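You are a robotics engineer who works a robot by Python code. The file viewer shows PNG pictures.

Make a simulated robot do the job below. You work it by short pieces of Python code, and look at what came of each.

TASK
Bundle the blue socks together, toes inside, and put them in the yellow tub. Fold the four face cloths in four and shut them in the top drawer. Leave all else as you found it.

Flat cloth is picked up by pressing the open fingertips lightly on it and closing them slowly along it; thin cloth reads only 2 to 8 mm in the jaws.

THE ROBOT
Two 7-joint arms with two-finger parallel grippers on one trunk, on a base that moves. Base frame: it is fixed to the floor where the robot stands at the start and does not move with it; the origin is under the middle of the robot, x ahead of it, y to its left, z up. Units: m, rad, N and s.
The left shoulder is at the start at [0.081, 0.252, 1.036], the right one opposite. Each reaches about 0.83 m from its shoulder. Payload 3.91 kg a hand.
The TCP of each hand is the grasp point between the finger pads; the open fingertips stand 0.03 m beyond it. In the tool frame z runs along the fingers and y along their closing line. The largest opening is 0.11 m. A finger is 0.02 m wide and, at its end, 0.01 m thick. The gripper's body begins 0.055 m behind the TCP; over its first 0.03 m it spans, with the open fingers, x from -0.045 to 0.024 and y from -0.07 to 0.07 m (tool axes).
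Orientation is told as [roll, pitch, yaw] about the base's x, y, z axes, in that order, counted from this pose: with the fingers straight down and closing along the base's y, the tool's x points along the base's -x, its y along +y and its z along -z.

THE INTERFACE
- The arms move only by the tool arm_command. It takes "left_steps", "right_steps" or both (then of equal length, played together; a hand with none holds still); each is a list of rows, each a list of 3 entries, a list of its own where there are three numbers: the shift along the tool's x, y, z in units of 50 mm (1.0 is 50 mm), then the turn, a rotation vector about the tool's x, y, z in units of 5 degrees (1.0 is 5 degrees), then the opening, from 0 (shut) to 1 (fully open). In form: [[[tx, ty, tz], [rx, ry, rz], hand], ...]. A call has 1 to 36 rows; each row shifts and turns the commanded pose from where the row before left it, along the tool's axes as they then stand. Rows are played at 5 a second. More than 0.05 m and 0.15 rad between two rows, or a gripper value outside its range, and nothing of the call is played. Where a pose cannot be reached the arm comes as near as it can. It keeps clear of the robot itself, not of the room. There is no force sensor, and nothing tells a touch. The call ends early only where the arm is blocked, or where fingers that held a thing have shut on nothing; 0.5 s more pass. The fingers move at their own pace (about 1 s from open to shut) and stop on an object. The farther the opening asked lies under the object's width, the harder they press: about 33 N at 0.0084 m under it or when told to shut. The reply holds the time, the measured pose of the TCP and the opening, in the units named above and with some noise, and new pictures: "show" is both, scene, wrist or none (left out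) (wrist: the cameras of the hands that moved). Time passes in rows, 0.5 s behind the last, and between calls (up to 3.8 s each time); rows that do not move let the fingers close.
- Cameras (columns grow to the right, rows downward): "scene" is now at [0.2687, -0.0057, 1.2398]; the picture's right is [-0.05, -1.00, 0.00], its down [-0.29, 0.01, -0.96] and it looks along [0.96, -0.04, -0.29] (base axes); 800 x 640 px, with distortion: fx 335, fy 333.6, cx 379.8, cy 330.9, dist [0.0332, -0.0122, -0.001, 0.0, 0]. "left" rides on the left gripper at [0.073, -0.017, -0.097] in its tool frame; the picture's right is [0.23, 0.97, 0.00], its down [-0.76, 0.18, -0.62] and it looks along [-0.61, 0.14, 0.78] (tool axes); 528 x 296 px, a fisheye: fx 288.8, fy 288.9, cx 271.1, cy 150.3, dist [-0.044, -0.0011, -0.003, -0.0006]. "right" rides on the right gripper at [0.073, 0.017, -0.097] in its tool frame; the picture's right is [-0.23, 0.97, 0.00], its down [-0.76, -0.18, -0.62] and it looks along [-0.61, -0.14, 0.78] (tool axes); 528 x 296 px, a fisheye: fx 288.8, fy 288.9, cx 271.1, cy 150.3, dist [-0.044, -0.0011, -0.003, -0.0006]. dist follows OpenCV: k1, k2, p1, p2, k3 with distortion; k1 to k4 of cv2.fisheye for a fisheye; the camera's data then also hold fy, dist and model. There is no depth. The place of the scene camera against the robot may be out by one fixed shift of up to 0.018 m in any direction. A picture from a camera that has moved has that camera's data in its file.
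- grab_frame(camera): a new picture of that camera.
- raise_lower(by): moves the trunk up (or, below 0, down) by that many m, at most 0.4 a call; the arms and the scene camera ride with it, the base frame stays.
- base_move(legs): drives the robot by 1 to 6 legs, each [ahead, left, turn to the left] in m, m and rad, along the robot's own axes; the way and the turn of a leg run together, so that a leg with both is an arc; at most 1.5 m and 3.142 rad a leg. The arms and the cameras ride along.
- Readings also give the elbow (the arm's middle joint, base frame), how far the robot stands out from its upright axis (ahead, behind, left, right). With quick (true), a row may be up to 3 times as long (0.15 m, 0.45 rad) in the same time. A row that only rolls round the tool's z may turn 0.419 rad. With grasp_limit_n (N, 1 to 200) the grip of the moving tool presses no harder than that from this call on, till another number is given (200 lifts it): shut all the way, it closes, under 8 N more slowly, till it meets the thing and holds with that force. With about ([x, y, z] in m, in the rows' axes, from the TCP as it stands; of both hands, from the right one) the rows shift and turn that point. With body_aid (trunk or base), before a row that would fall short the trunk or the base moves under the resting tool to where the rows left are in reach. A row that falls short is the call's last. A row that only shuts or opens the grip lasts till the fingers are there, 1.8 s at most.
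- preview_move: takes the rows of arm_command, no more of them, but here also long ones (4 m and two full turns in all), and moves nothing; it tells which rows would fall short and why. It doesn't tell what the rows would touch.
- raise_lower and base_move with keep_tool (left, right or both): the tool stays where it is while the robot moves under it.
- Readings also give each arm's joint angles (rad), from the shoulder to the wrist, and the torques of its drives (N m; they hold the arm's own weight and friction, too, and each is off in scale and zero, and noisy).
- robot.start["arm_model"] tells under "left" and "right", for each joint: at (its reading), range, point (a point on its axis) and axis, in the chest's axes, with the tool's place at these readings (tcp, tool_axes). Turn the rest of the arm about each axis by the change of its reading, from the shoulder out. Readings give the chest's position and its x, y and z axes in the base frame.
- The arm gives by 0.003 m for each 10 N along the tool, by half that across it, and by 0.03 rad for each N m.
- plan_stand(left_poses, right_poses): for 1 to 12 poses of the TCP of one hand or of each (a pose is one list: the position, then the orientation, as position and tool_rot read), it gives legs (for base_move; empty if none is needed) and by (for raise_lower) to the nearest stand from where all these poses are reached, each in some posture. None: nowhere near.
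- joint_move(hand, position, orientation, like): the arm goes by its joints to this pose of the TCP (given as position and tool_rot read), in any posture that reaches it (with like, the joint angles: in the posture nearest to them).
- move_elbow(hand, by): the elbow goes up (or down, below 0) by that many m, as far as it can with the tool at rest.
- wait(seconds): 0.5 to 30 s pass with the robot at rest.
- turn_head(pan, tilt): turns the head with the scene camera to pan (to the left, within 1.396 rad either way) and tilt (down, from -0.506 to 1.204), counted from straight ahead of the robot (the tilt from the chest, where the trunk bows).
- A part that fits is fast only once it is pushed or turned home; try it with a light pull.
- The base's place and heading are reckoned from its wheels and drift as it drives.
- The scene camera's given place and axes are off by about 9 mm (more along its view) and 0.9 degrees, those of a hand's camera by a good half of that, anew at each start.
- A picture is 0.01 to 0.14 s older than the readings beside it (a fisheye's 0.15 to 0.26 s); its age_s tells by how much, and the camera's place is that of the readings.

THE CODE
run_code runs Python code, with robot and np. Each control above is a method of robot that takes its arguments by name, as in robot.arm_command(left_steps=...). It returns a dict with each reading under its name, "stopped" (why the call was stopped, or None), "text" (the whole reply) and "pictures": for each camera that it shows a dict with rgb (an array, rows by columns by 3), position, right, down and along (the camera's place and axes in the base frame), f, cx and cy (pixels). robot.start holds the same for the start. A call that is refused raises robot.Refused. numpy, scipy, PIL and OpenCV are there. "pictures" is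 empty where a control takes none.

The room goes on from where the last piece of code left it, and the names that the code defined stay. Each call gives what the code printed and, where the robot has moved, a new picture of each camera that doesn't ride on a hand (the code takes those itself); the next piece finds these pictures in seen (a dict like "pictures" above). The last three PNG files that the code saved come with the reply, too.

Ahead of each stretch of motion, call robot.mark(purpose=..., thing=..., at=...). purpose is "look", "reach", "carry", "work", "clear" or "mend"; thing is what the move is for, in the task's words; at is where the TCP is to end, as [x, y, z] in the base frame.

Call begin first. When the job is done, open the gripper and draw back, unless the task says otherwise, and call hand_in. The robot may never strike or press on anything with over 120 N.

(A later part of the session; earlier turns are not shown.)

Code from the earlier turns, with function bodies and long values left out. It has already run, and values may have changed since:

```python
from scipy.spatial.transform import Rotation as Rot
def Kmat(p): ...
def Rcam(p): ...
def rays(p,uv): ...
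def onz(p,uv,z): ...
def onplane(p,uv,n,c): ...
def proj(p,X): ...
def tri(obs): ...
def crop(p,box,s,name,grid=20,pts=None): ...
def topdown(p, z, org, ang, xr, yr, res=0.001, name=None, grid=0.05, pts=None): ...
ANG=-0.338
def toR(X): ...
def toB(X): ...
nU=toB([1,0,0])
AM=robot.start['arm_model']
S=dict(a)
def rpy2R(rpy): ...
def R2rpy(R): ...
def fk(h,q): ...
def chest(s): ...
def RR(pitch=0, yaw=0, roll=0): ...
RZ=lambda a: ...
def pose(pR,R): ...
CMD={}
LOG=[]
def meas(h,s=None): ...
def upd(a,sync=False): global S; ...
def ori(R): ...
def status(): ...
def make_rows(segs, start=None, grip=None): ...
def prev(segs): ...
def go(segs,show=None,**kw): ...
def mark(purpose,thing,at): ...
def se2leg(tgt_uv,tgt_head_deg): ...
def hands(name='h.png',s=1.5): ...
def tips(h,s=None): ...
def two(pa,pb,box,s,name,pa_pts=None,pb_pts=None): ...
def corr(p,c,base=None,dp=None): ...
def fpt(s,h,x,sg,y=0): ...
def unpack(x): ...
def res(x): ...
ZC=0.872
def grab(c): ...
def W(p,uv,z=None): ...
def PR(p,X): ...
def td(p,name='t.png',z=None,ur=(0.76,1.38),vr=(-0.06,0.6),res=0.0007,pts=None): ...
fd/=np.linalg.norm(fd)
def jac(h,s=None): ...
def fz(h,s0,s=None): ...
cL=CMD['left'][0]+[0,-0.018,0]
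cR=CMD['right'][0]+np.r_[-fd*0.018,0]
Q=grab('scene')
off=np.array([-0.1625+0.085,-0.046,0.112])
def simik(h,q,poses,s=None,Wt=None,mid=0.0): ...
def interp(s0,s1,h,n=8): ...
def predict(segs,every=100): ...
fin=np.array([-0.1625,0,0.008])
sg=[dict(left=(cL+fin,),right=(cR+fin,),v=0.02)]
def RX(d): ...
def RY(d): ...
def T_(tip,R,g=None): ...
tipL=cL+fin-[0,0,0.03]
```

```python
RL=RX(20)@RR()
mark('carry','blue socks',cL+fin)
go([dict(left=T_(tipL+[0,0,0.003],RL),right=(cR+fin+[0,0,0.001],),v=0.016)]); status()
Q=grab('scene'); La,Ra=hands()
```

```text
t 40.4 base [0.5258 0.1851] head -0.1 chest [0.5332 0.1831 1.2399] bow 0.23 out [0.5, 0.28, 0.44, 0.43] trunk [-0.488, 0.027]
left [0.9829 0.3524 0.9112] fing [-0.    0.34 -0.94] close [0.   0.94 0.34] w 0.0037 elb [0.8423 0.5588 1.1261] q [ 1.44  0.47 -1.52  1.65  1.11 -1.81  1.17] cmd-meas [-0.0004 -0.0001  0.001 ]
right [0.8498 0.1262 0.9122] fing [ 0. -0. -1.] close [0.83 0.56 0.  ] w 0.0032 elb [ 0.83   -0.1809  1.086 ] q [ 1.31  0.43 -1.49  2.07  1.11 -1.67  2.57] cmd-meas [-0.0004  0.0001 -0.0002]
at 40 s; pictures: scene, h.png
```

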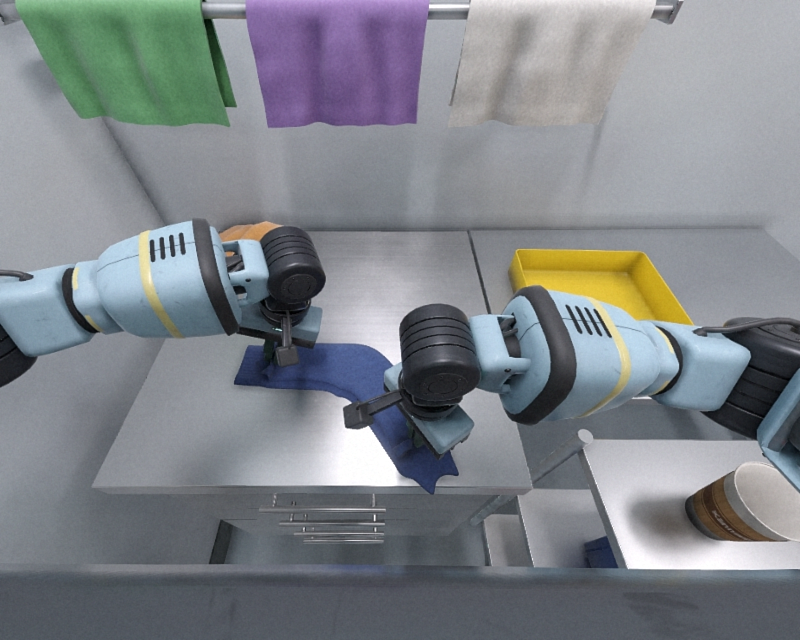

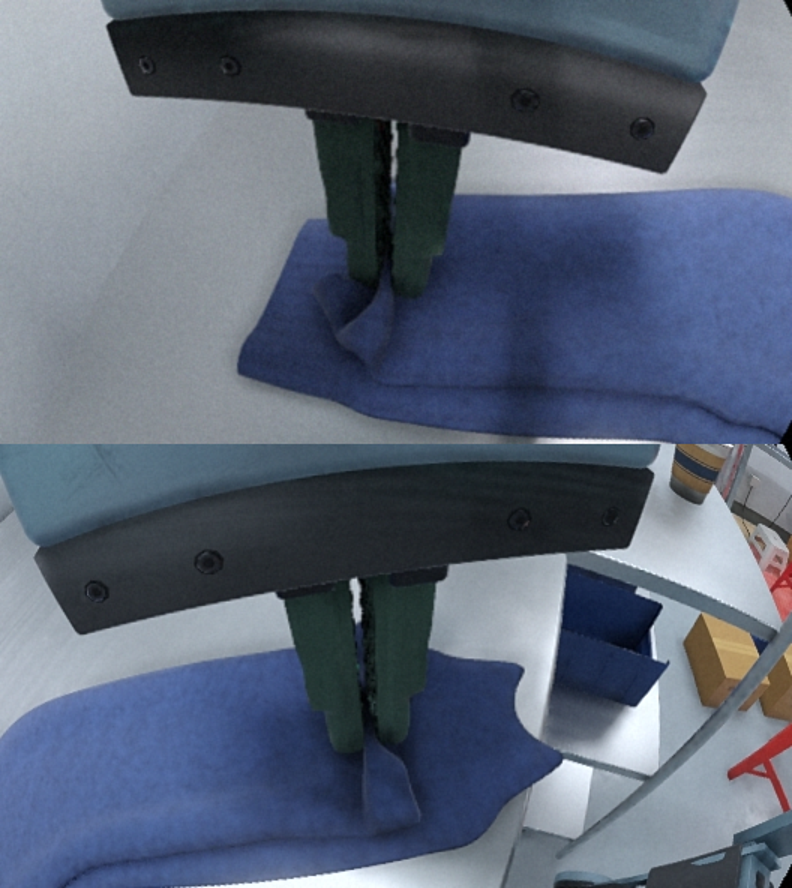

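```python
pl=CMD['left'][0]; pr=CMD['right'][0]
mark('clear','blue socks',[1.08,0.42,1.0])
pl1=pl+RL[:,1]*0.02; pr1=pr+np.r_[fd*0.024,0]
sg=[dict(left=(pl1,None,0.42),right=(pr1,None,0.5),n=4),dict(left=(pl1+[0.0,0,0.03],),right=(pr1+[0,0,0.03],),n=2),dict(left=([1.11,0.42,1.0],RR(10),0.5))]
predict(sg)
go(sg); status()
Q=grab('scene'); La,Ra=hands(); td(Q,ur=(0.74,1.1),vr=(0,0.5),res=0.0005,z=ZC+0.006)
```

```text
left 10 rows; elbow end [0.8315 0.6062 1.1692] vmax 0.606 zmin 1.127 wrist [1.077  0.4199 1.1871] q [ 1.55  0.62 -1.3   1.41  1.23 -1.52  0.74] err 0.0001
right 10 rows; elbow end [ 0.8304 -0.1936  1.0967] vmax -0.185 zmin 1.084 wrist [0.8295 0.113  1.1321] q [ 1.33  0.47 -1.45  2.19  1.16 -1.72  2.64] err 0.0001
t 42.8 base [0.5258 0.1851] head -0.1 chest [0.5333 0.1832 1.2398] bow 0.24 out [0.62, 0.28, 0.5, 0.44] trunk [-0.488, 0.027]
left [1.1106 0.4213 0.9995] fing [ 0.17 -0.   -0.98] close [ 0.  1. -0.] w 0.055 elb [0.8323 0.6086 1.1812] q [ 1.59  0.63 -1.38  1.4   1.27 -1.48  0.75] cmd-meas [-0.0006 -0.0013  0.0005]
right [0.8303 0.1124 0.9418] fing [ 0. -0. -1.] close [0.83 0.56 0.  ] w 0.055 elb [ 0.8304 -0.1936  1.0962] q [ 1.33  0.48 -1.45  2.19  1.16 -1.73  2.64] cmd-meas [-0.0008  0.0005  0.0002]
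at 43 s; pictures: scene, h.png, t.png
```

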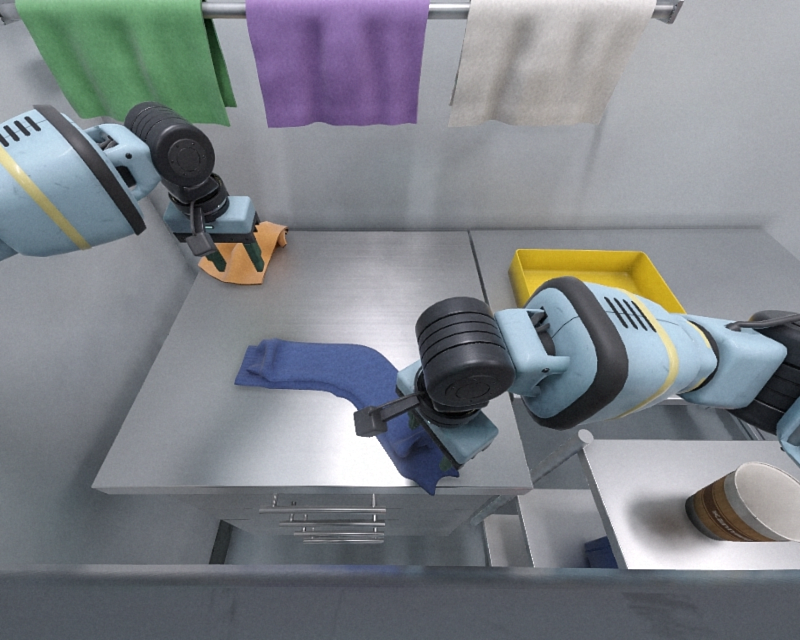

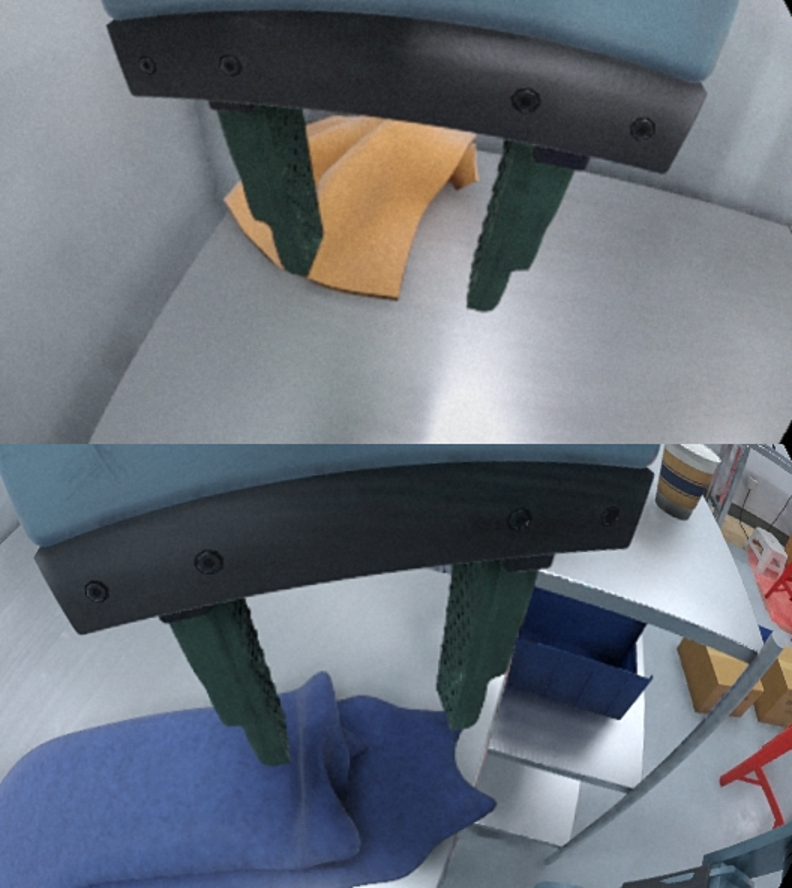

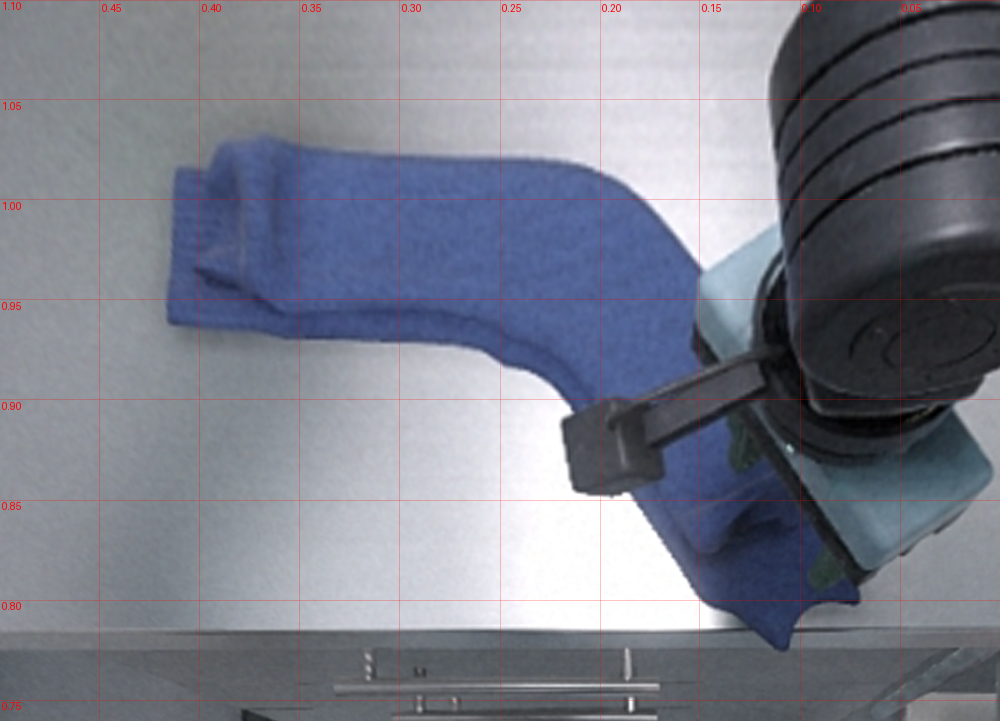

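```python
print('left torques',S['left_joint torques'])
mark('clear','left elbow, from the wall',CMD['left'][0])
a=upd(robot.move_elbow(hand='left',by=-0.13)); status(); print('left torques',S['left_joint torques'])
def check(segs,vmax=0.585):
    rows,traj=make_rows(segs); ok=True
    for h in traj:
        o=simik(h,S[h+'_joint angles'],traj[h][1:]); E=np.array([x[1][3] for x in o]); err=max(x[2] for x in o)
        if h=='left' and E[:,1].max()>max(vmax,toR(S['left_elbow'])[1]+0.003): ok=False
        if (E[:,2]<0.97).any() or err>0.004: ok=False
        if not ok: print('CHECK',h,'elbow vmax %.3f zmin %.3f err %.4f'%(E[:,1].max(),E[:,2].min(),err)); return False
    return True
_go=go
def go(segs,force=False,**kw):
    if not force and not check(segs): raise RuntimeError('guard: not moved')
    return _go(segs,**kw)
print(W(Ra,[(198,55),(224,118),(283,127),(315,18)]))
crop(Ra,(120,0,420,180),4,'a.png')
```

```text
left torques [18.98, 2.81, 7.37, 1.03, -0.06, 0.16, 0.14]
t 44.8 base [0.5258 0.1851] head -0.1 chest [0.5332 0.1832 1.2398] bow 0.24 out [0.62, 0.28, 0.42, 0.44] trunk [-0.488, 0.027]
left [1.1108 0.4208 0.9988] fing [ 0.18  0.   -0.98] close [-0.  1.  0.] w 0.055 elb [0.8189 0.5261 1.0548] q [ 1.13  0.32 -0.48  1.4   0.58 -1.93  0.42] cmd-meas [-0.0008 -0.0008  0.0012]
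right [0.83   0.1123 0.9421] fing [ 0. -0. -1.] close [0.83 0.56 0.  ] w 0.055 elb [ 0.8304 -0.1936  1.0962] q [ 1.33  0.48 -1.45  2.19  1.16 -1.73  2.64] cmd-meas [-0.0005  0.0006 -0.0001]
left torques [18.62, 3.2, 3.66, 5.26, 0.06, 0.22, 0.17]
[[0.7755 0.1106 0.875 ]
 [0.8042 0.0715 0.875 ]
 [0.8447 0.0792 0.875 ]
 [0.8326 0.1572 0.875 ]]
at 45 s; pictures: scene, a.png
```

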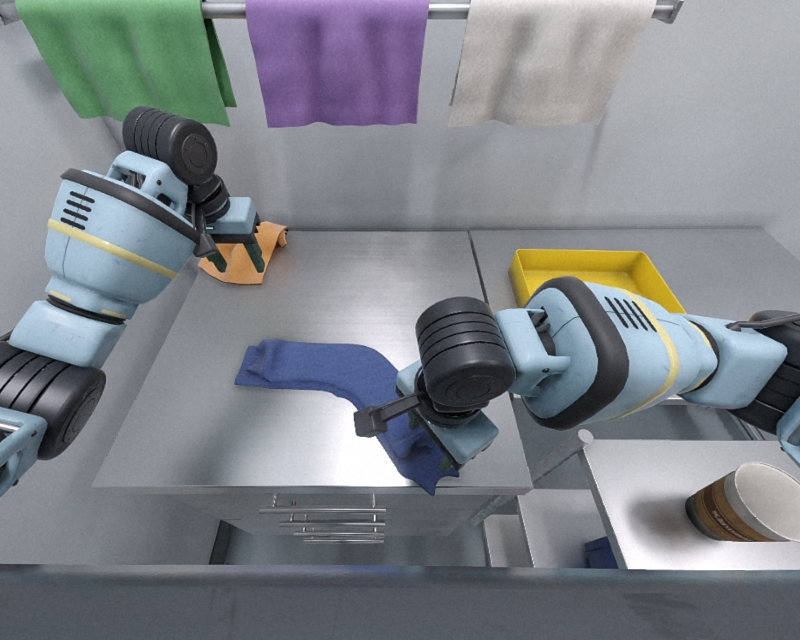

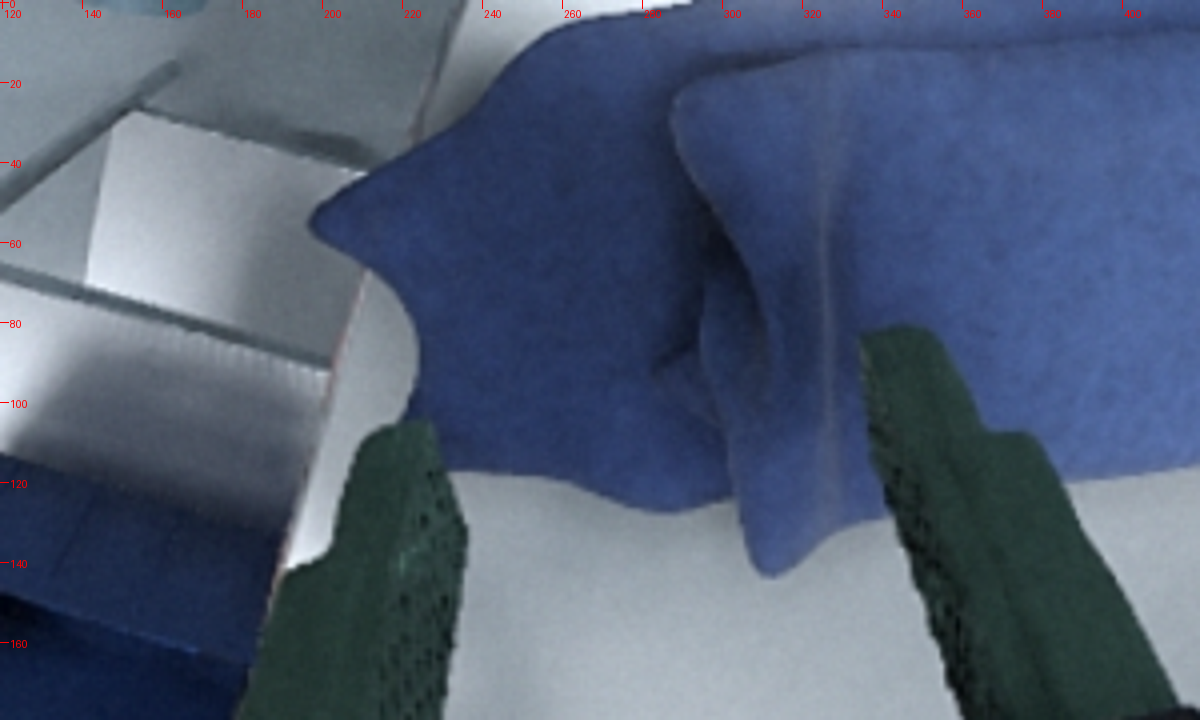

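```python
toe0=np.array([0.790,0.091]); 
def foot(s,z): return np.r_[toe0-fd*s,z]
def tiltx(R,d): return R@RX(d)
Rt=tiltx(RR(0,-56),3); print(ori(Rt))
if Rt[2,1]<0: Rt=tiltx(RR(0,-56),-3); print(ori(Rt))
mark('reach','toes of the blue socks',foot(0.056,0.9035))
Sfree=dict(S)
go([dict(right=T_(foot(0.056,0.895),Rt,0.58),n=2),dict(right=T_(foot(0.056,0.8735),Rt),v=0.008)]); print(fz('right',Sfree),meas('right')[0])
go([dict(right=T_(foot(0.082,0.8745),Rt,0),n=8),dict(n=3)]); print(S['right_gripper_width'])
mark('work','fold the toes in',foot(0.2,0.915))
go([dict(right=T_(foot(0.095,0.925),RR(0,-56)),v=0.02)]); status()
La,Ra=hands()
```

```text
fing [-0.04 -0.03 -1.  ] close [ 0.83  0.56 -0.05]
fing [ 0.04  0.03 -1.  ] close [0.83 0.56 0.05]
6.037148077666635 [0.8358 0.1208 0.9053]
0.0077
t 49.4 base [0.5258 0.1851] head -0.1 chest [0.5336 0.1835 1.2396] bow 0.24 out [0.62, 0.28, 0.42, 0.41] trunk [-0.488, 0.027]
left [1.1107 0.4207 0.9986] fing [ 0.18  0.   -0.98] close [-0.  1.  0.] w 0.055 elb [0.8189 0.5262 1.0551] q [ 1.13  0.32 -0.48  1.41  0.58 -1.93  0.42] cmd-meas [-0.0007 -0.0007  0.0014]
right [0.8695 0.1443 0.9552] fing [-0. -0. -1.] close [ 0.83  0.56 -0.  ] w 0.0077 elb [ 0.8486 -0.1616  1.1089] q [ 1.39  0.37 -1.43  2.02  1.22 -1.72  2.57] cmd-meas [-0.0008 -0.0002 -0.0002]
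at 50 s; pictures: scene, h.png
```

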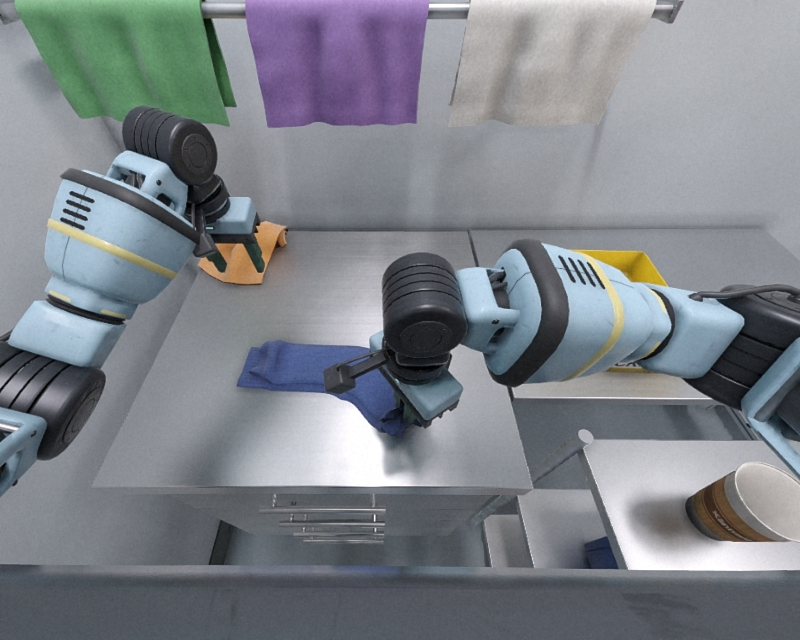

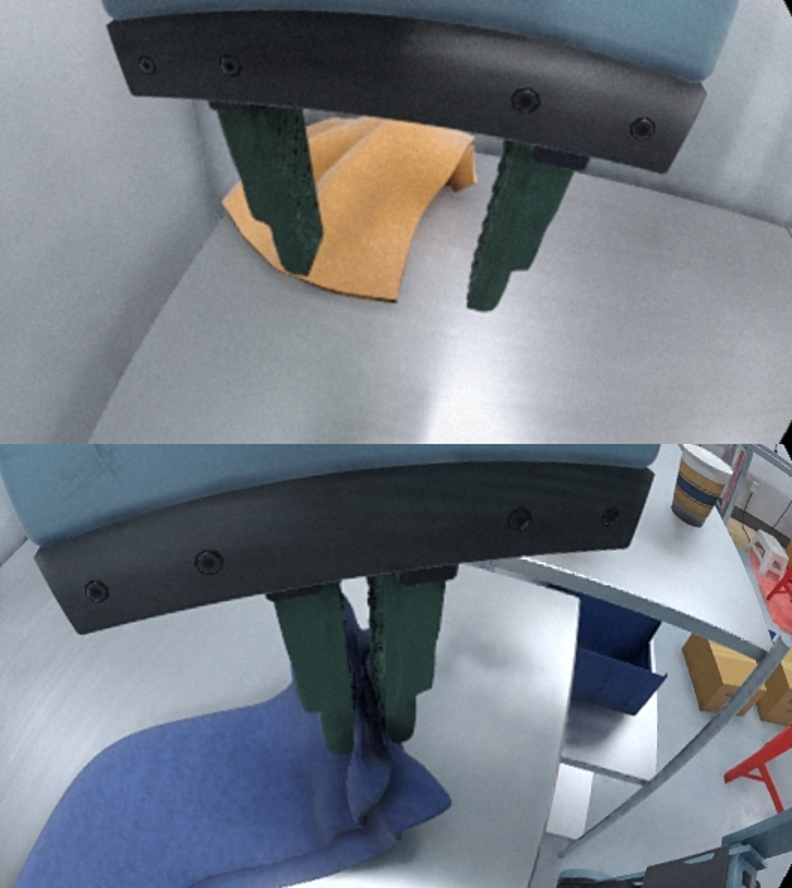

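```python
R1=tiltx(RR(0,-56),10); R2=tiltx(RR(0,-56),25); print(ori(R2))
sg=[dict(right=T_(foot(0.13,0.932),R1),v=0.015),dict(right=T_(foot(0.165,0.918),R2),v=0.015),dict(right=T_(foot(0.182,0.895),R2),v=0.012)]
predict(sg); go(sg); status()
La,Ra=hands()
```

```text
fing [-0.35 -0.24 -0.91] close [ 0.75  0.51 -0.42]
right 10 rows; elbow end [ 0.8651 -0.0217  1.1239] vmax -0.022 zmin 1.113 wrist [1.018  0.2448 1.0944] q [ 1.46 -0.05 -1.47  1.1   1.44 -1.88  2.15] err 0.0000
t 52.0 base [0.5258 0.1851] head -0.1 chest [0.5329 0.1831 1.24  ] bow 0.23 out [0.62, 0.28, 0.42, 0.31] trunk [-0.488, 0.027]
left [1.1106 0.4204 0.9991] fing [ 0.18  0.   -0.98] close [-0.  1.  0.] w 0.055 elb [0.8189 0.5262 1.0551] q [ 1.13  0.32 -0.48  1.4   0.58 -1.93  0.42] cmd-meas [-0.0006 -0.0004  0.0009]
right [0.9519 0.1995 0.9221] fing [-0.35 -0.24 -0.91] close [ 0.75  0.51 -0.42] w 0.0077 elb [ 0.8724 -0.0218  1.1492] q [ 1.55 -0.05 -1.63  1.09  1.6  -1.78  2.15] cmd-meas [-0.0005  0.0003  0.0001]
at 52 s; pictures: scene, h.png
```

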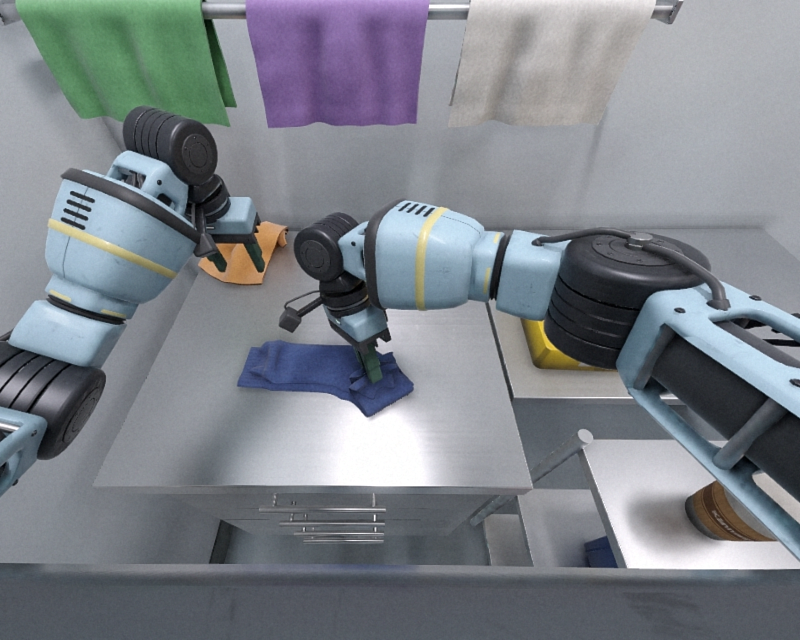

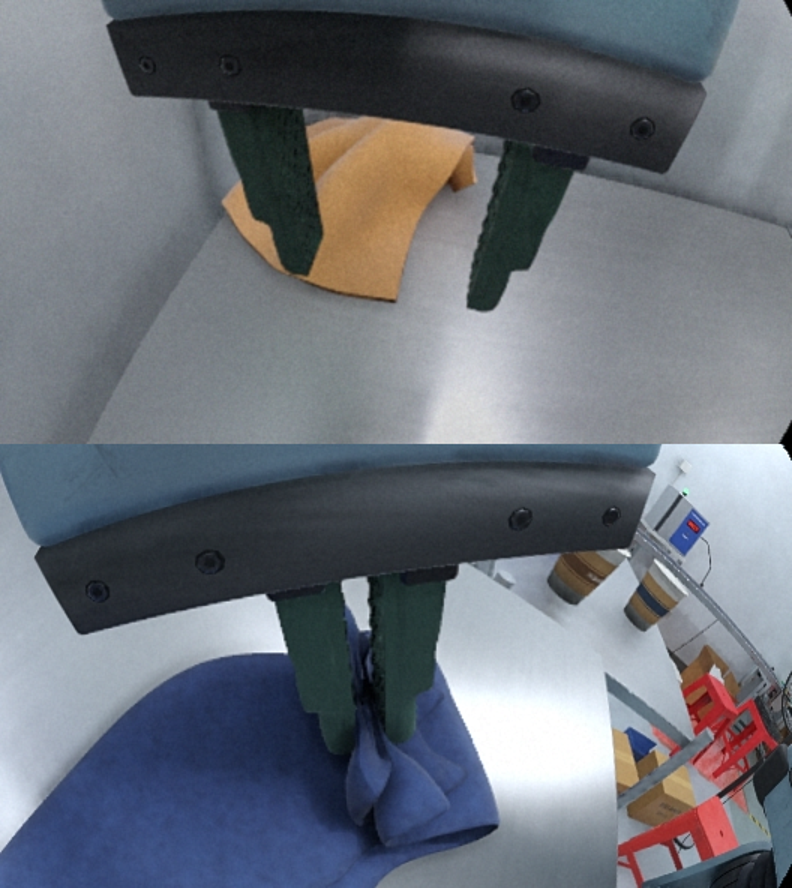

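```python
p,R=CMD['right']
mark('clear','blue socks',[0.98,-0.02,1.03])
p1=p-R[:,1]*0.008
sg=[dict(right=(p1,None,0.27),n=3),dict(right=(p1-R[:,2]*0.05,),v=0.025),dict(right=([0.97,-0.02,1.03],RR(0,-30),0.6))]
go(sg); status()
Q=grab('scene'); td(Q,ur=(0.78,1.1),vr=(0.05,0.48),res=0.0004,z=ZC+0.008)
def simik(h,q,poses,s=None,k6=0.15,m6=1.75):
    s=s or S; c,Rc=chest(s); c=toR(c); Rc=RZ(-ANG)@Rc; q=np.array(q,float); rng=np.array(AM[h]['range']); out=[]
    for pt,Rt,*_ in poses:
        for it in range(14):
            p,R,pts,axs=fk(h,q); e=np.r_[Rc.T@(pt-c)-p,Rot.from_matrix(Rc.T@Rt@R.T).as_rotvec()]
            J=np.vstack([np.cross(axs,p-pts).T,axs.T]); w=np.ones(7)
            if it==0:
                mg=2.007-m6; g=-(np.maximum(q-(rng[:,1]-mg),0)+np.minimum(q-(rng[:,0]+mg),0))
                n=np.linalg.svd(J)[2][-1]; q=q+n*(n@g)*k6*5; continue
            if np.abs(e).max()<2e-4: break
            for k in range(2):
                dq=(w[:,None]*J.T)@np.linalg.solve((J*w)@J.T+1e-4*np.eye(6),e)
                lim=((q+dq>rng[:,1]-0.06)&(dq>0))|((q+dq<rng[:,0]+0.06)&(dq<0))
                if not lim.any(): break
                w[lim]=1e-4
            q=np.clip(q+dq*min(1,0.2/np.abs(dq).max()),rng[:,0],rng[:,1])
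        p,R,pts,axs=fk(h,q); out.append((q.copy(),c+pts@Rc.T,float(np.linalg.norm(c+Rc@p-pt))))
    return out
pairs=[(i,h) for i in range(7,len(LOG)) for h in('left','right') if np.linalg.norm(np.array(LOG[i][h+'_position'])-LOG[i-1][h+'_position'])>0.04]
for m6 in(1.6,1.7,1.75,1.8):
    for k6 in(0.1,0.2,0.4):
        print(m6,k6,np.round([np.linalg.norm(simik(h,LOG[i-1][h+'_joint angles'],interp(LOG[i-1],LOG[i],h,10),LOG[i],k6,m6)[-1][1][3]-toR(LOG[i][h+'_elbow'])) for i,h in pairs],3))
```

```text
t 54.6 base [0.5257 0.1851] head -0.1 chest [0.5334 0.1831 1.2396] bow 0.24 out [0.62, 0.28, 0.42, 0.54] trunk [-0.488, 0.027]
left [1.1105 0.4203 0.9989] fing [ 0.18  0.   -0.98] close [-0.  1.  0.] w 0.055 elb [0.8187 0.5263 1.054 ] q [ 1.13  0.32 -0.48  1.41  0.58 -1.93  0.42] cmd-meas [-0.0005 -0.0003  0.0011]
right [ 0.9705 -0.0212  1.0306] fing [ 0.  0. -1.] close [0.5  0.87 0.  ] w 0.0658 elb [ 0.808  -0.2841  1.213 ] q [ 1.71  0.79 -1.49  1.91  1.51 -1.6   1.64] cmd-meas [-0.0005  0.0012 -0.0006]
1.6 0.1 [0.018 0.003 0.004 0.007 0.001 0.021 0.013 0.026 0.001 0.018 0.001 0.017]
1.6 0.2 [0.028 0.021 0.01  0.011 0.025 0.034 0.038 0.034 0.009 0.027 0.014 0.026]
1.6 0.4 [0.042 0.04  0.02  0.016 0.05  0.041 0.054 0.041 0.019 0.033 0.024 0.035]
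1.7 0.1 [0.011 0.014 0.003 0.002 0.017 0.    0.006 0.008 0.007 0.001 0.013 0.004]
1.7 0.2 [0.017 0.002 0.002 0.002 0.001 0.006 0.011 0.011 0.004 0.001 0.005 0.008]
1.7 0.4 [0.026 0.014 0.001 0.002 0.02  0.011 0.024 0.014 0.001 0.003 0.003 0.012]
1.75 0.1 [0.008 0.021 0.003 0.002 0.024 0.008 0.015 0.003 0.01  0.002 0.019 0.   ]
1.75 0.2 [0.012 0.012 0.003 0.002 0.012 0.006 0.002 0.003 0.009 0.002 0.014 0.001]
1.75 0.4 [0.019 0.001 0.003 0.002 0.004 0.003 0.008 0.004 0.006 0.002 0.008 0.003]
1.8 0.1 [0.005 0.028 0.003 0.002 0.031 0.01  0.024 0.003 0.012 0.002 0.024 0.001]
1.8 0.2 [0.008 0.021 0.003 0.002 0.023 0.01  0.016 0.003 0.011 0.002 0.021 0.001]
1.8 0.4 [0.012 0.011 0.003 0.002 0.011 0.01  0.007 0.003 0.011 0.002 0.018 0.001]
at 55 s; pictures: scene, t.png
```

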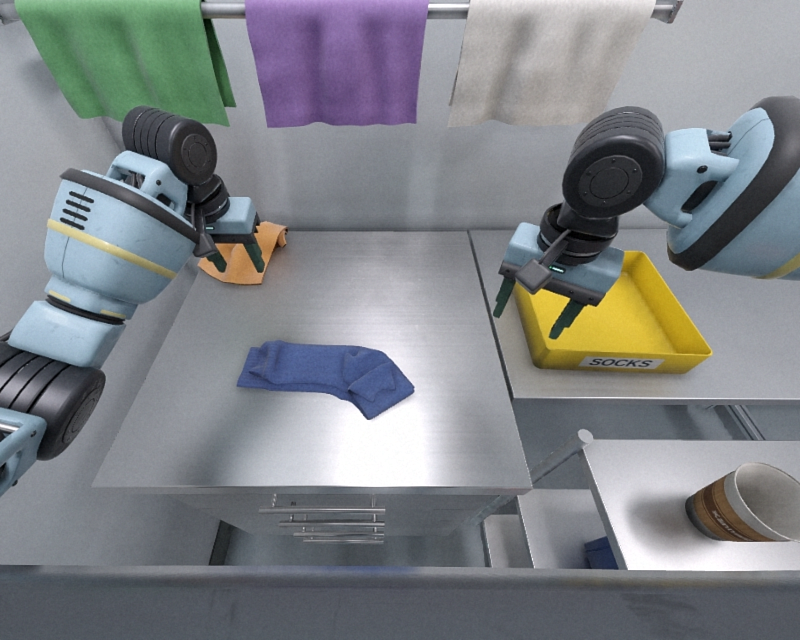

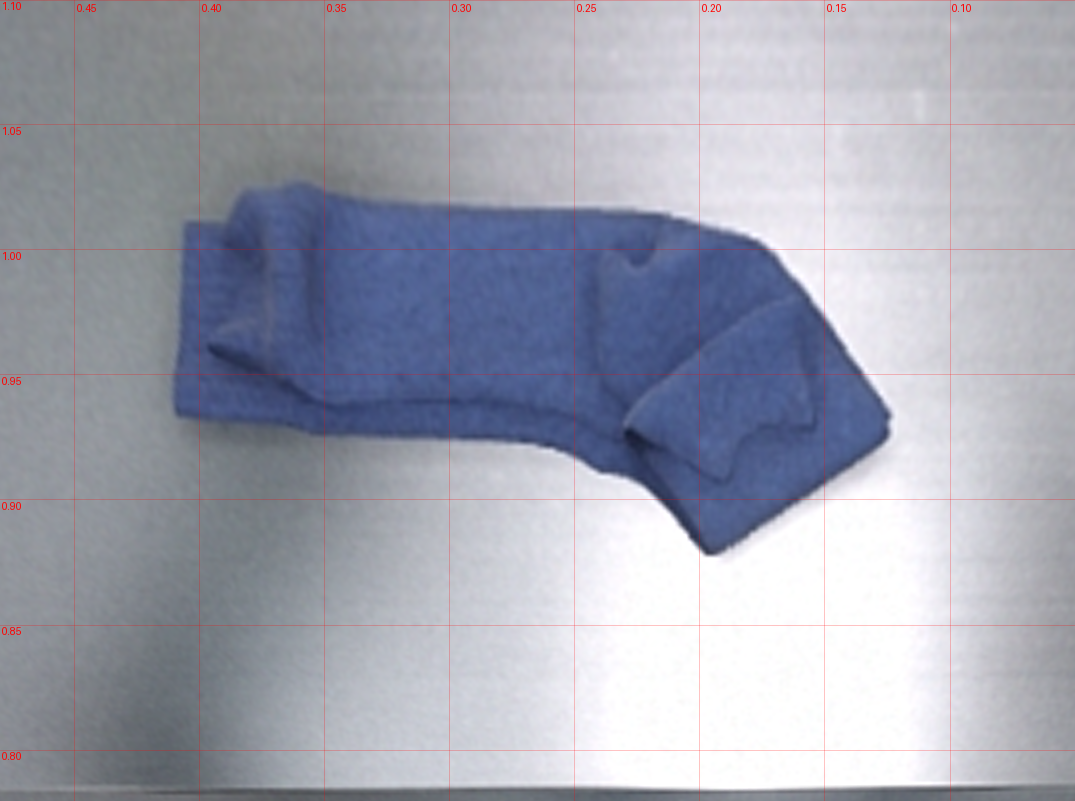

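```python
simik.__defaults__=(None,0.3,1.735)
cr=np.array([0.9025,0.160]); n1=np.array([0.822,0.57])   # inward normal of the crease
Rt=tiltx(RR(0,-55),-20); print(ori(Rt))
def pinchpose(outer,R,w,g=None):
    # outer: inner-face bottom edge of the -y finger
    return T_(np.array(outer)+R[:,1]*w/2,R,w/0.11 if g is None else g)
outer=np.r_[cr-n1*0.005,ZC+0.0035-0.002]
pp=pinchpose(outer,Rt,0.04); inner=outer+Rt[:,1]*0.04; print(outer,inner)
mark('reach','folded foot of the blue socks',pp[0])
sg=[dict(right=(pp[0]+[-0.005,-0.005,0.035],Rt,pp[2])),dict(right=(pp[0]+[0,0,0.008],),v=0.015)]
predict(sg); go(sg); Sfree=dict(S)
go([dict(right=pp,v=0.005)]); print(fz('right',Sfree),meas('right')[0]-pp[0])
La,Ra=hands()
```

```text
fing [ 0.28  0.2  -0.94] close [0.77 0.54 0.34]
[0.8984 0.1572 0.8735] [0.9292 0.1787 0.8872]
right 8 rows; elbow end [ 0.8442 -0.183   1.1167] vmax -0.183 zmin 1.117 wrist [0.8521 0.1248 1.0952] q [ 1.43  0.44 -1.63  2.06  0.86 -1.36  2.63] err 0.0001
5.744612569428852 [ 0.0016 -0.0007  0.002 ]
at 57 s; pictures: scene, h.png
```

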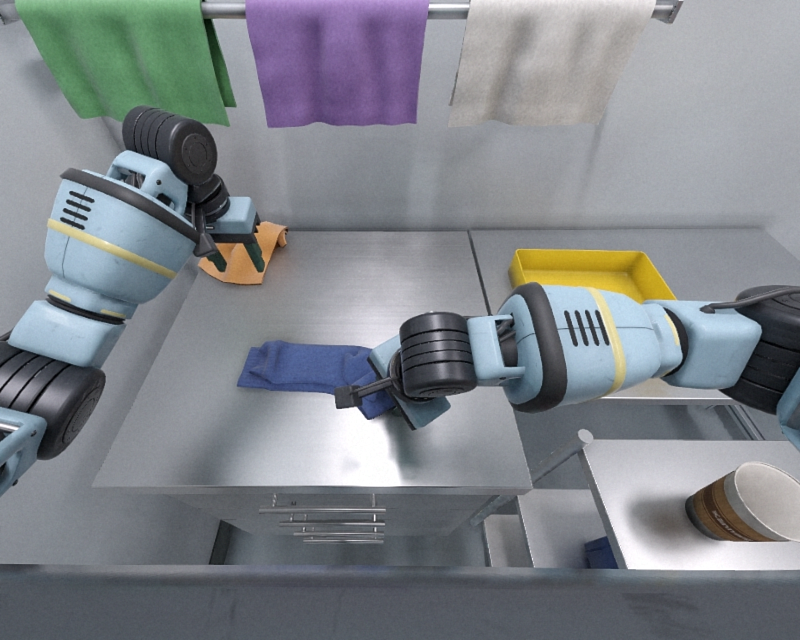

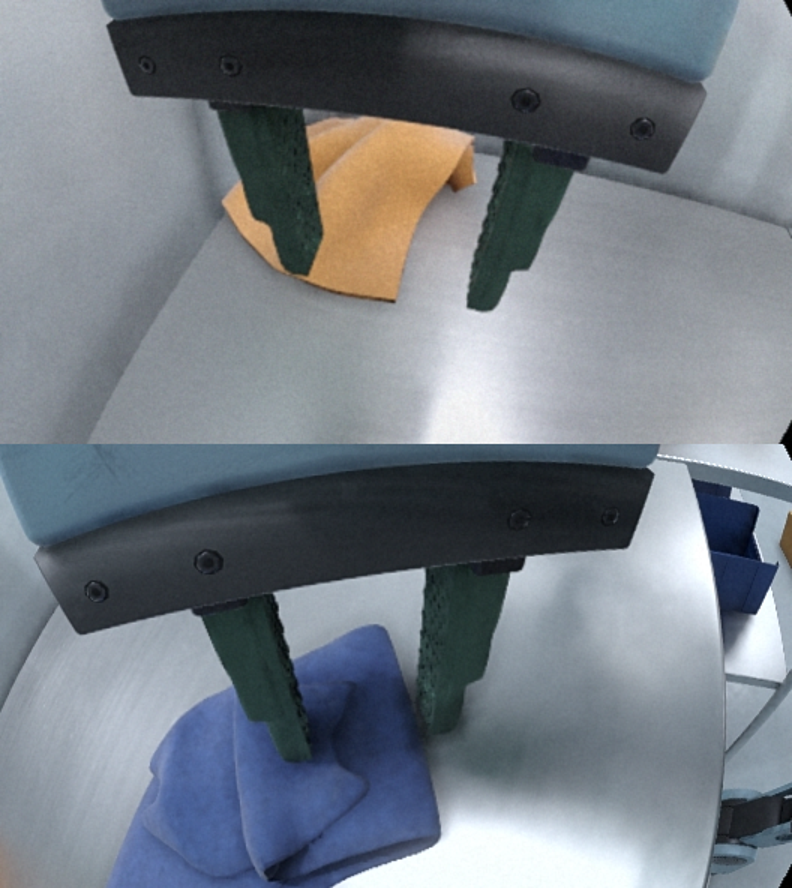

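```python
pc=pp[0]+np.r_[n1*0.011,0.002]
go([dict(right=(pc,None,0),n=7),dict(n=3)]); print(S['right_gripper_width'],fz('right',Sfree),meas('right')[0]-pc)
tip=pc+0.03*Rt[:,2]; print(tip)
mark('work','roll the blue socks',[0.972,0.26,0.925])
go([dict(right=T_(tip+np.r_[n1*0.012,0.032],tiltx(RR(0,-48),-10)),v=0.012)]); status()
La,Ra=hands()
```

```text
0.008 2.6565910846418865 [ 0.0008 -0.0004  0.0004]
[0.9228 0.1742 0.8823]
t 60.9 base [0.5258 0.1851] head -0.1 chest [0.5331 0.1832 1.2401] bow 0.23 out [0.62, 0.28, 0.42, 0.39] trunk [-0.488, 0.027]
left [1.1107 0.4207 0.9986] fing [ 0.18  0.   -0.98] close [-0.  1.  0.] w 0.055 elb [0.8189 0.5262 1.055 ] q [ 1.13  0.32 -0.48  1.4   0.58 -1.93  0.42] cmd-meas [-0.0007 -0.0007  0.0014]
right [0.9295 0.1779 0.9434] fing [ 0.13  0.11 -0.99] close [0.73 0.66 0.17] w 0.0077 elb [ 0.8657 -0.1494  1.147 ] q [ 1.53  0.34 -1.59  1.86  1.17 -1.43  2.38] cmd-meas [-0.0007 -0.0003  0.0005]
at 61 s; pictures: scene, h.png
```

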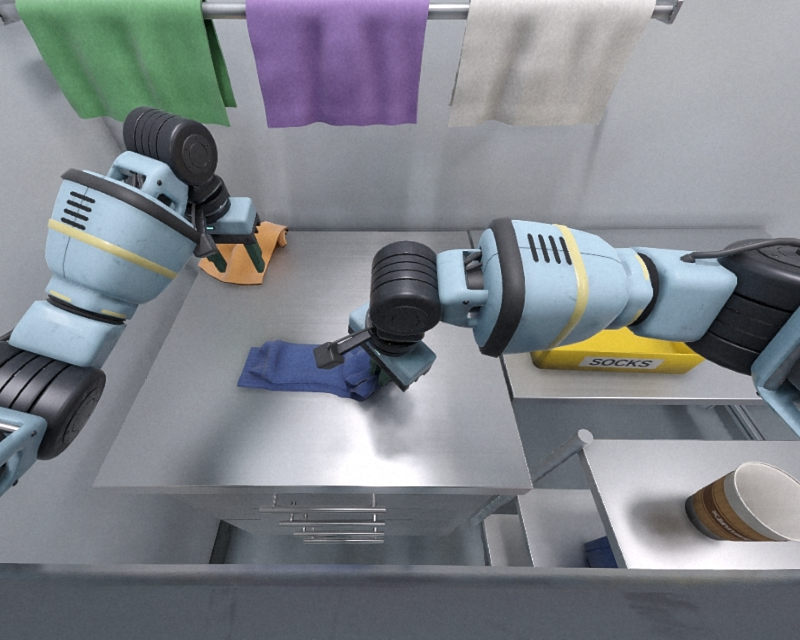

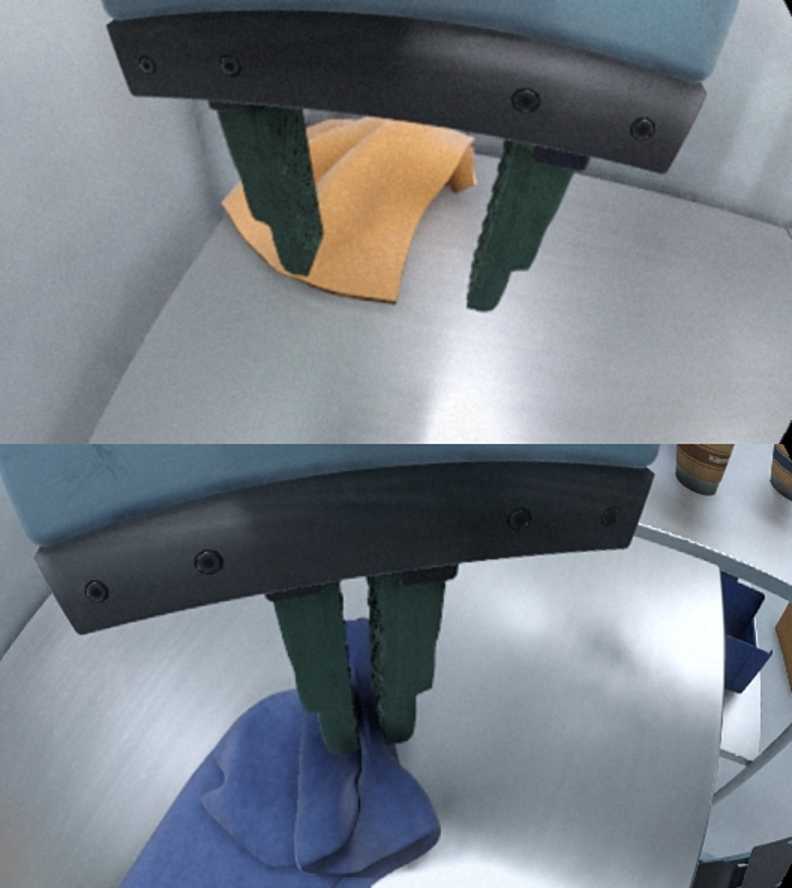

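```python
Rb=tiltx(RR(0,-5),15)
sg=[dict(right=T_([0.958,0.208,0.927],tiltx(RR(0,-30),0)),v=0.014),dict(right=T_([0.971,0.243,0.918],tiltx(RR(0,-10),12)),v=0.014),dict(right=T_([0.973,0.257,0.899],Rb),v=0.01)]
predict(sg); go(sg); status()
La,Ra=hands()
```

```text
right 11 rows; elbow end [0.8645 0.0328 1.17  ] vmax 0.033 zmin 1.153 wrist [0.978  0.3138 1.1115] q [ 1.61 -0.22 -1.71  1.04  1.4  -1.65  1.38] err 0.0002
t 63.5 base [0.5258 0.1851] head -0.1 chest [0.5331 0.1832 1.2401] bow 0.23 out [0.62, 0.28, 0.42, 0.32] trunk [-0.488, 0.027]
left [1.1108 0.4206 0.9991] fing [ 0.18  0.   -0.98] close [-0.  1.  0.] w 0.055 elb [0.8189 0.5262 1.055 ] q [ 1.13  0.32 -0.48  1.4   0.58 -1.93  0.42] cmd-meas [-0.0008 -0.0006  0.0009]
right [0.9745 0.2642 0.9277] fing [-0.03 -0.26 -0.97] close [ 0.08  0.96 -0.26] w 0.0077 elb [0.8641 0.0323 1.1661] q [ 1.6  -0.22 -1.69  1.04  1.38 -1.66  1.37] cmd-meas [-0.0009  0.0005  0.0003]
at 63 s; pictures: scene, h.png
```

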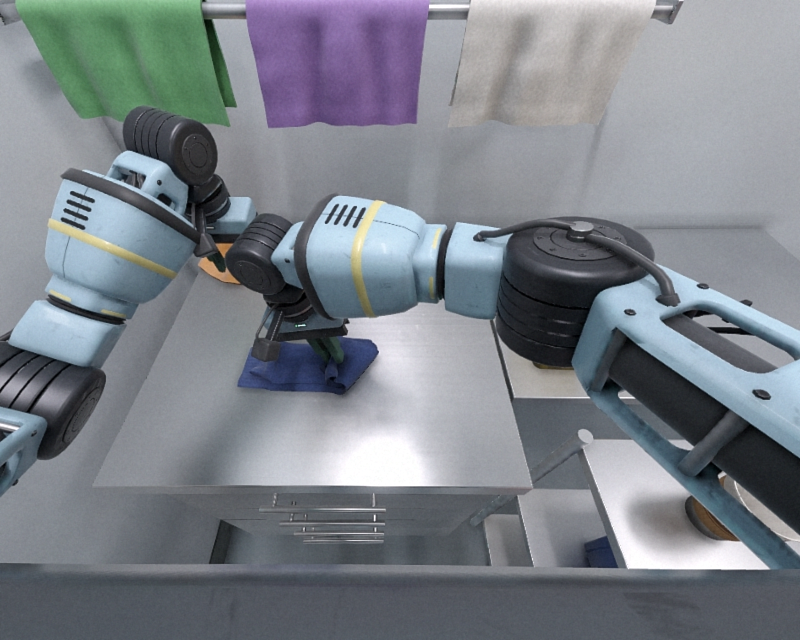

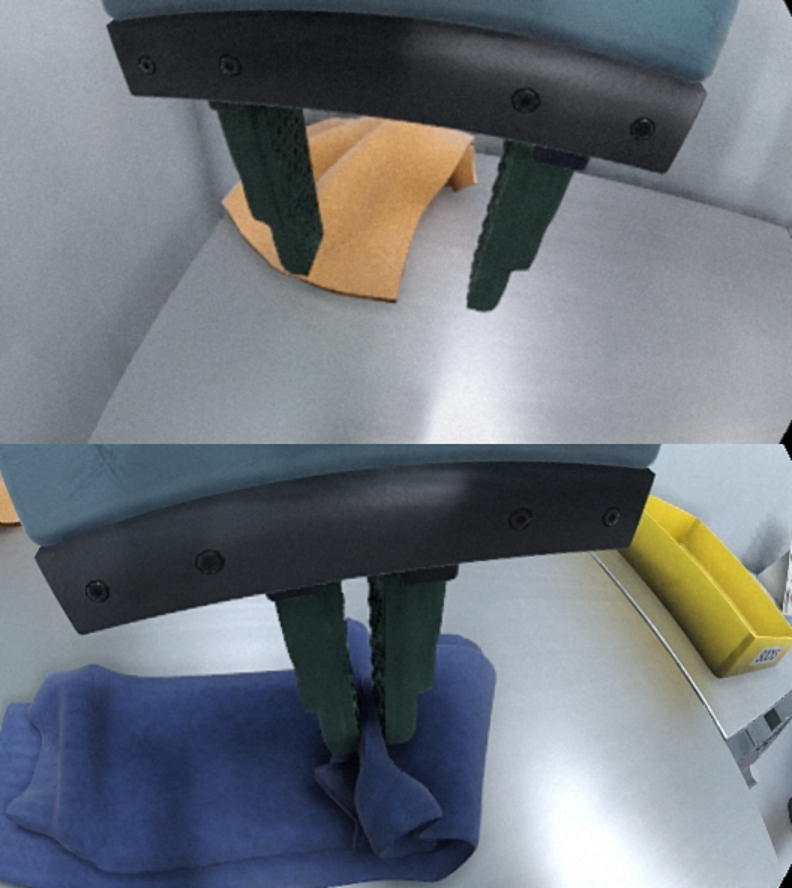

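```python
p,R=CMD['right']
mark('clear','blue socks',[0.97,0.0,1.03])
p1=p+[0,0.021,0.005]
sg=[dict(right=(p1,None,0.32),n=4),dict(right=(p1+[0,0.004,0.045],),v=0.025),dict(right=([0.96,-0.02,1.03],RR(0,-10),0.8))]
go(sg); status()
Q=grab('scene'); td(Q,ur=(0.85,1.1),vr=(0.1,0.48),res=0.0004,z=ZC+0.01)
```

```text
t 66.8 base [0.5257 0.1851] head -0.1 chest [0.5333 0.183  1.2397] bow 0.24 out [0.62, 0.28, 0.42, 0.54] trunk [-0.488, 0.027]
left [1.1106 0.4204 0.999 ] fing [ 0.18  0.   -0.98] close [-0.  1.  0.] w 0.055 elb [0.8189 0.5263 1.0538] q [ 1.13  0.32 -0.48  1.41  0.58 -1.93  0.42] cmd-meas [-0.0006 -0.0004  0.001 ]
right [ 0.9609 -0.0204  1.0302] fing [ 0.  0. -1.] close [0.17 0.99 0.  ] w 0.088 elb [ 0.8058 -0.287   1.2112] q [ 1.7   0.8  -1.49  1.94  1.51 -1.61  1.31] cmd-meas [-0.0009  0.0004 -0.0002]
at 67 s; pictures: scene, t.png
```

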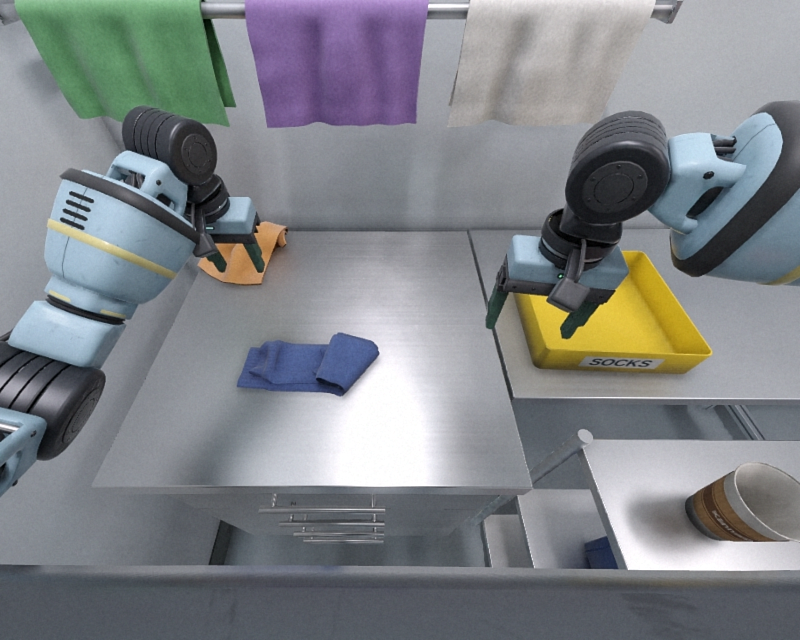

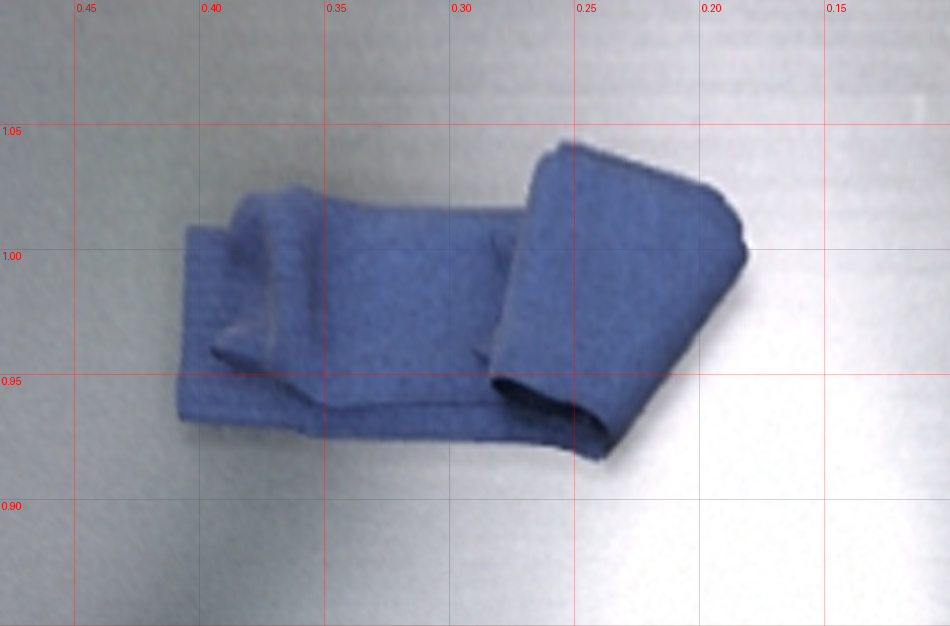

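```python
for pit,rx,yaw in((0,-3,0),(10,-3,0),(20,-3,0),(30,-3,0),(20,-3,-10)):
    R=RR(pit,yaw)@RX(-rx); print(pit,ori(R))
    predict([dict(left=T_([0.975,0.375,0.91],R,0.5)),dict(left=T_([0.975,0.375,0.876],R,0.5),v=0.01),dict(left=T_([0.975,0.355,0.876],R,0.),n=10)])
for pit in (10,20):
    R=RR(pit,0)@RX(3)
    predict([dict(right=T_([0.975,0.375,0.91],R,0.5)),dict(right=T_([0.975,0.375,0.876],R,0.5),v=0.01)])
```

```text
0 fing [ 0.   -0.05 -1.  ] close [ 0.    1.   -0.05]
left 18 rows; elbow end [0.776  0.5975 1.0474] vmax 0.610 zmin 1.039 wrist [0.9749 0.3665 1.0957] q [ 1.05  0.58 -0.98  1.78  1.02 -1.74  0.95] err 0.0002
10 fing [ 0.17 -0.05 -0.98] close [ 0.01  1.   -0.05]
left 18 rows; elbow end [0.746  0.5967 1.016 ] vmax 0.611 zmin 1.016 wrist [0.9368 0.3665 1.0924] q [ 0.89  0.57 -0.85  1.92  0.78 -1.74  0.93] err 0.0001
20 fing [ 0.34 -0.05 -0.94] close [ 0.02  1.   -0.05]
left 19 rows; elbow end [0.71   0.589  0.9839] vmax 0.604 zmin 0.984 wrist [0.8998 0.3665 1.0825] q [ 0.72  0.54 -0.73  2.04  0.53 -1.71  0.86] err 0.0002
30 fing [ 0.5  -0.05 -0.86] close [ 0.03  1.   -0.05]
left 19 rows; elbow end [0.6754 0.5876 0.9645] vmax 0.603 zmin 0.964 wrist [0.8651 0.3665 1.0663] q [ 0.59  0.53 -0.69  2.13  0.32 -1.6   0.83] err 0.0002
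20 fing [ 0.33 -0.11 -0.94] close [ 0.19  0.98 -0.05]
left 19 rows; elbow end [0.704  0.5933 0.9829] vmax 0.608 zmin 0.983 wrist [0.9029 0.3794 1.0825] q [ 0.7   0.55 -0.69  2.04  0.59 -1.67  0.66] err 0.0002
right 15 rows; elbow end [0.8298 0.0828 1.1249] vmax 0.083 zmin 1.125 wrist [0.939  0.3694 1.0906] q [ 1.42 -0.38 -1.53  0.91  1.   -1.52  1.34] err 0.0447
right 15 rows; elbow end [0.8211 0.0812 1.1034] vmax 0.081 zmin 1.103 wrist [0.9031 0.3779 1.0809] q [ 1.34 -0.37 -1.5   1.02  0.73 -1.55  1.43] err 0.0358
at 67 s; pictures: none, as the robot has not moved
```

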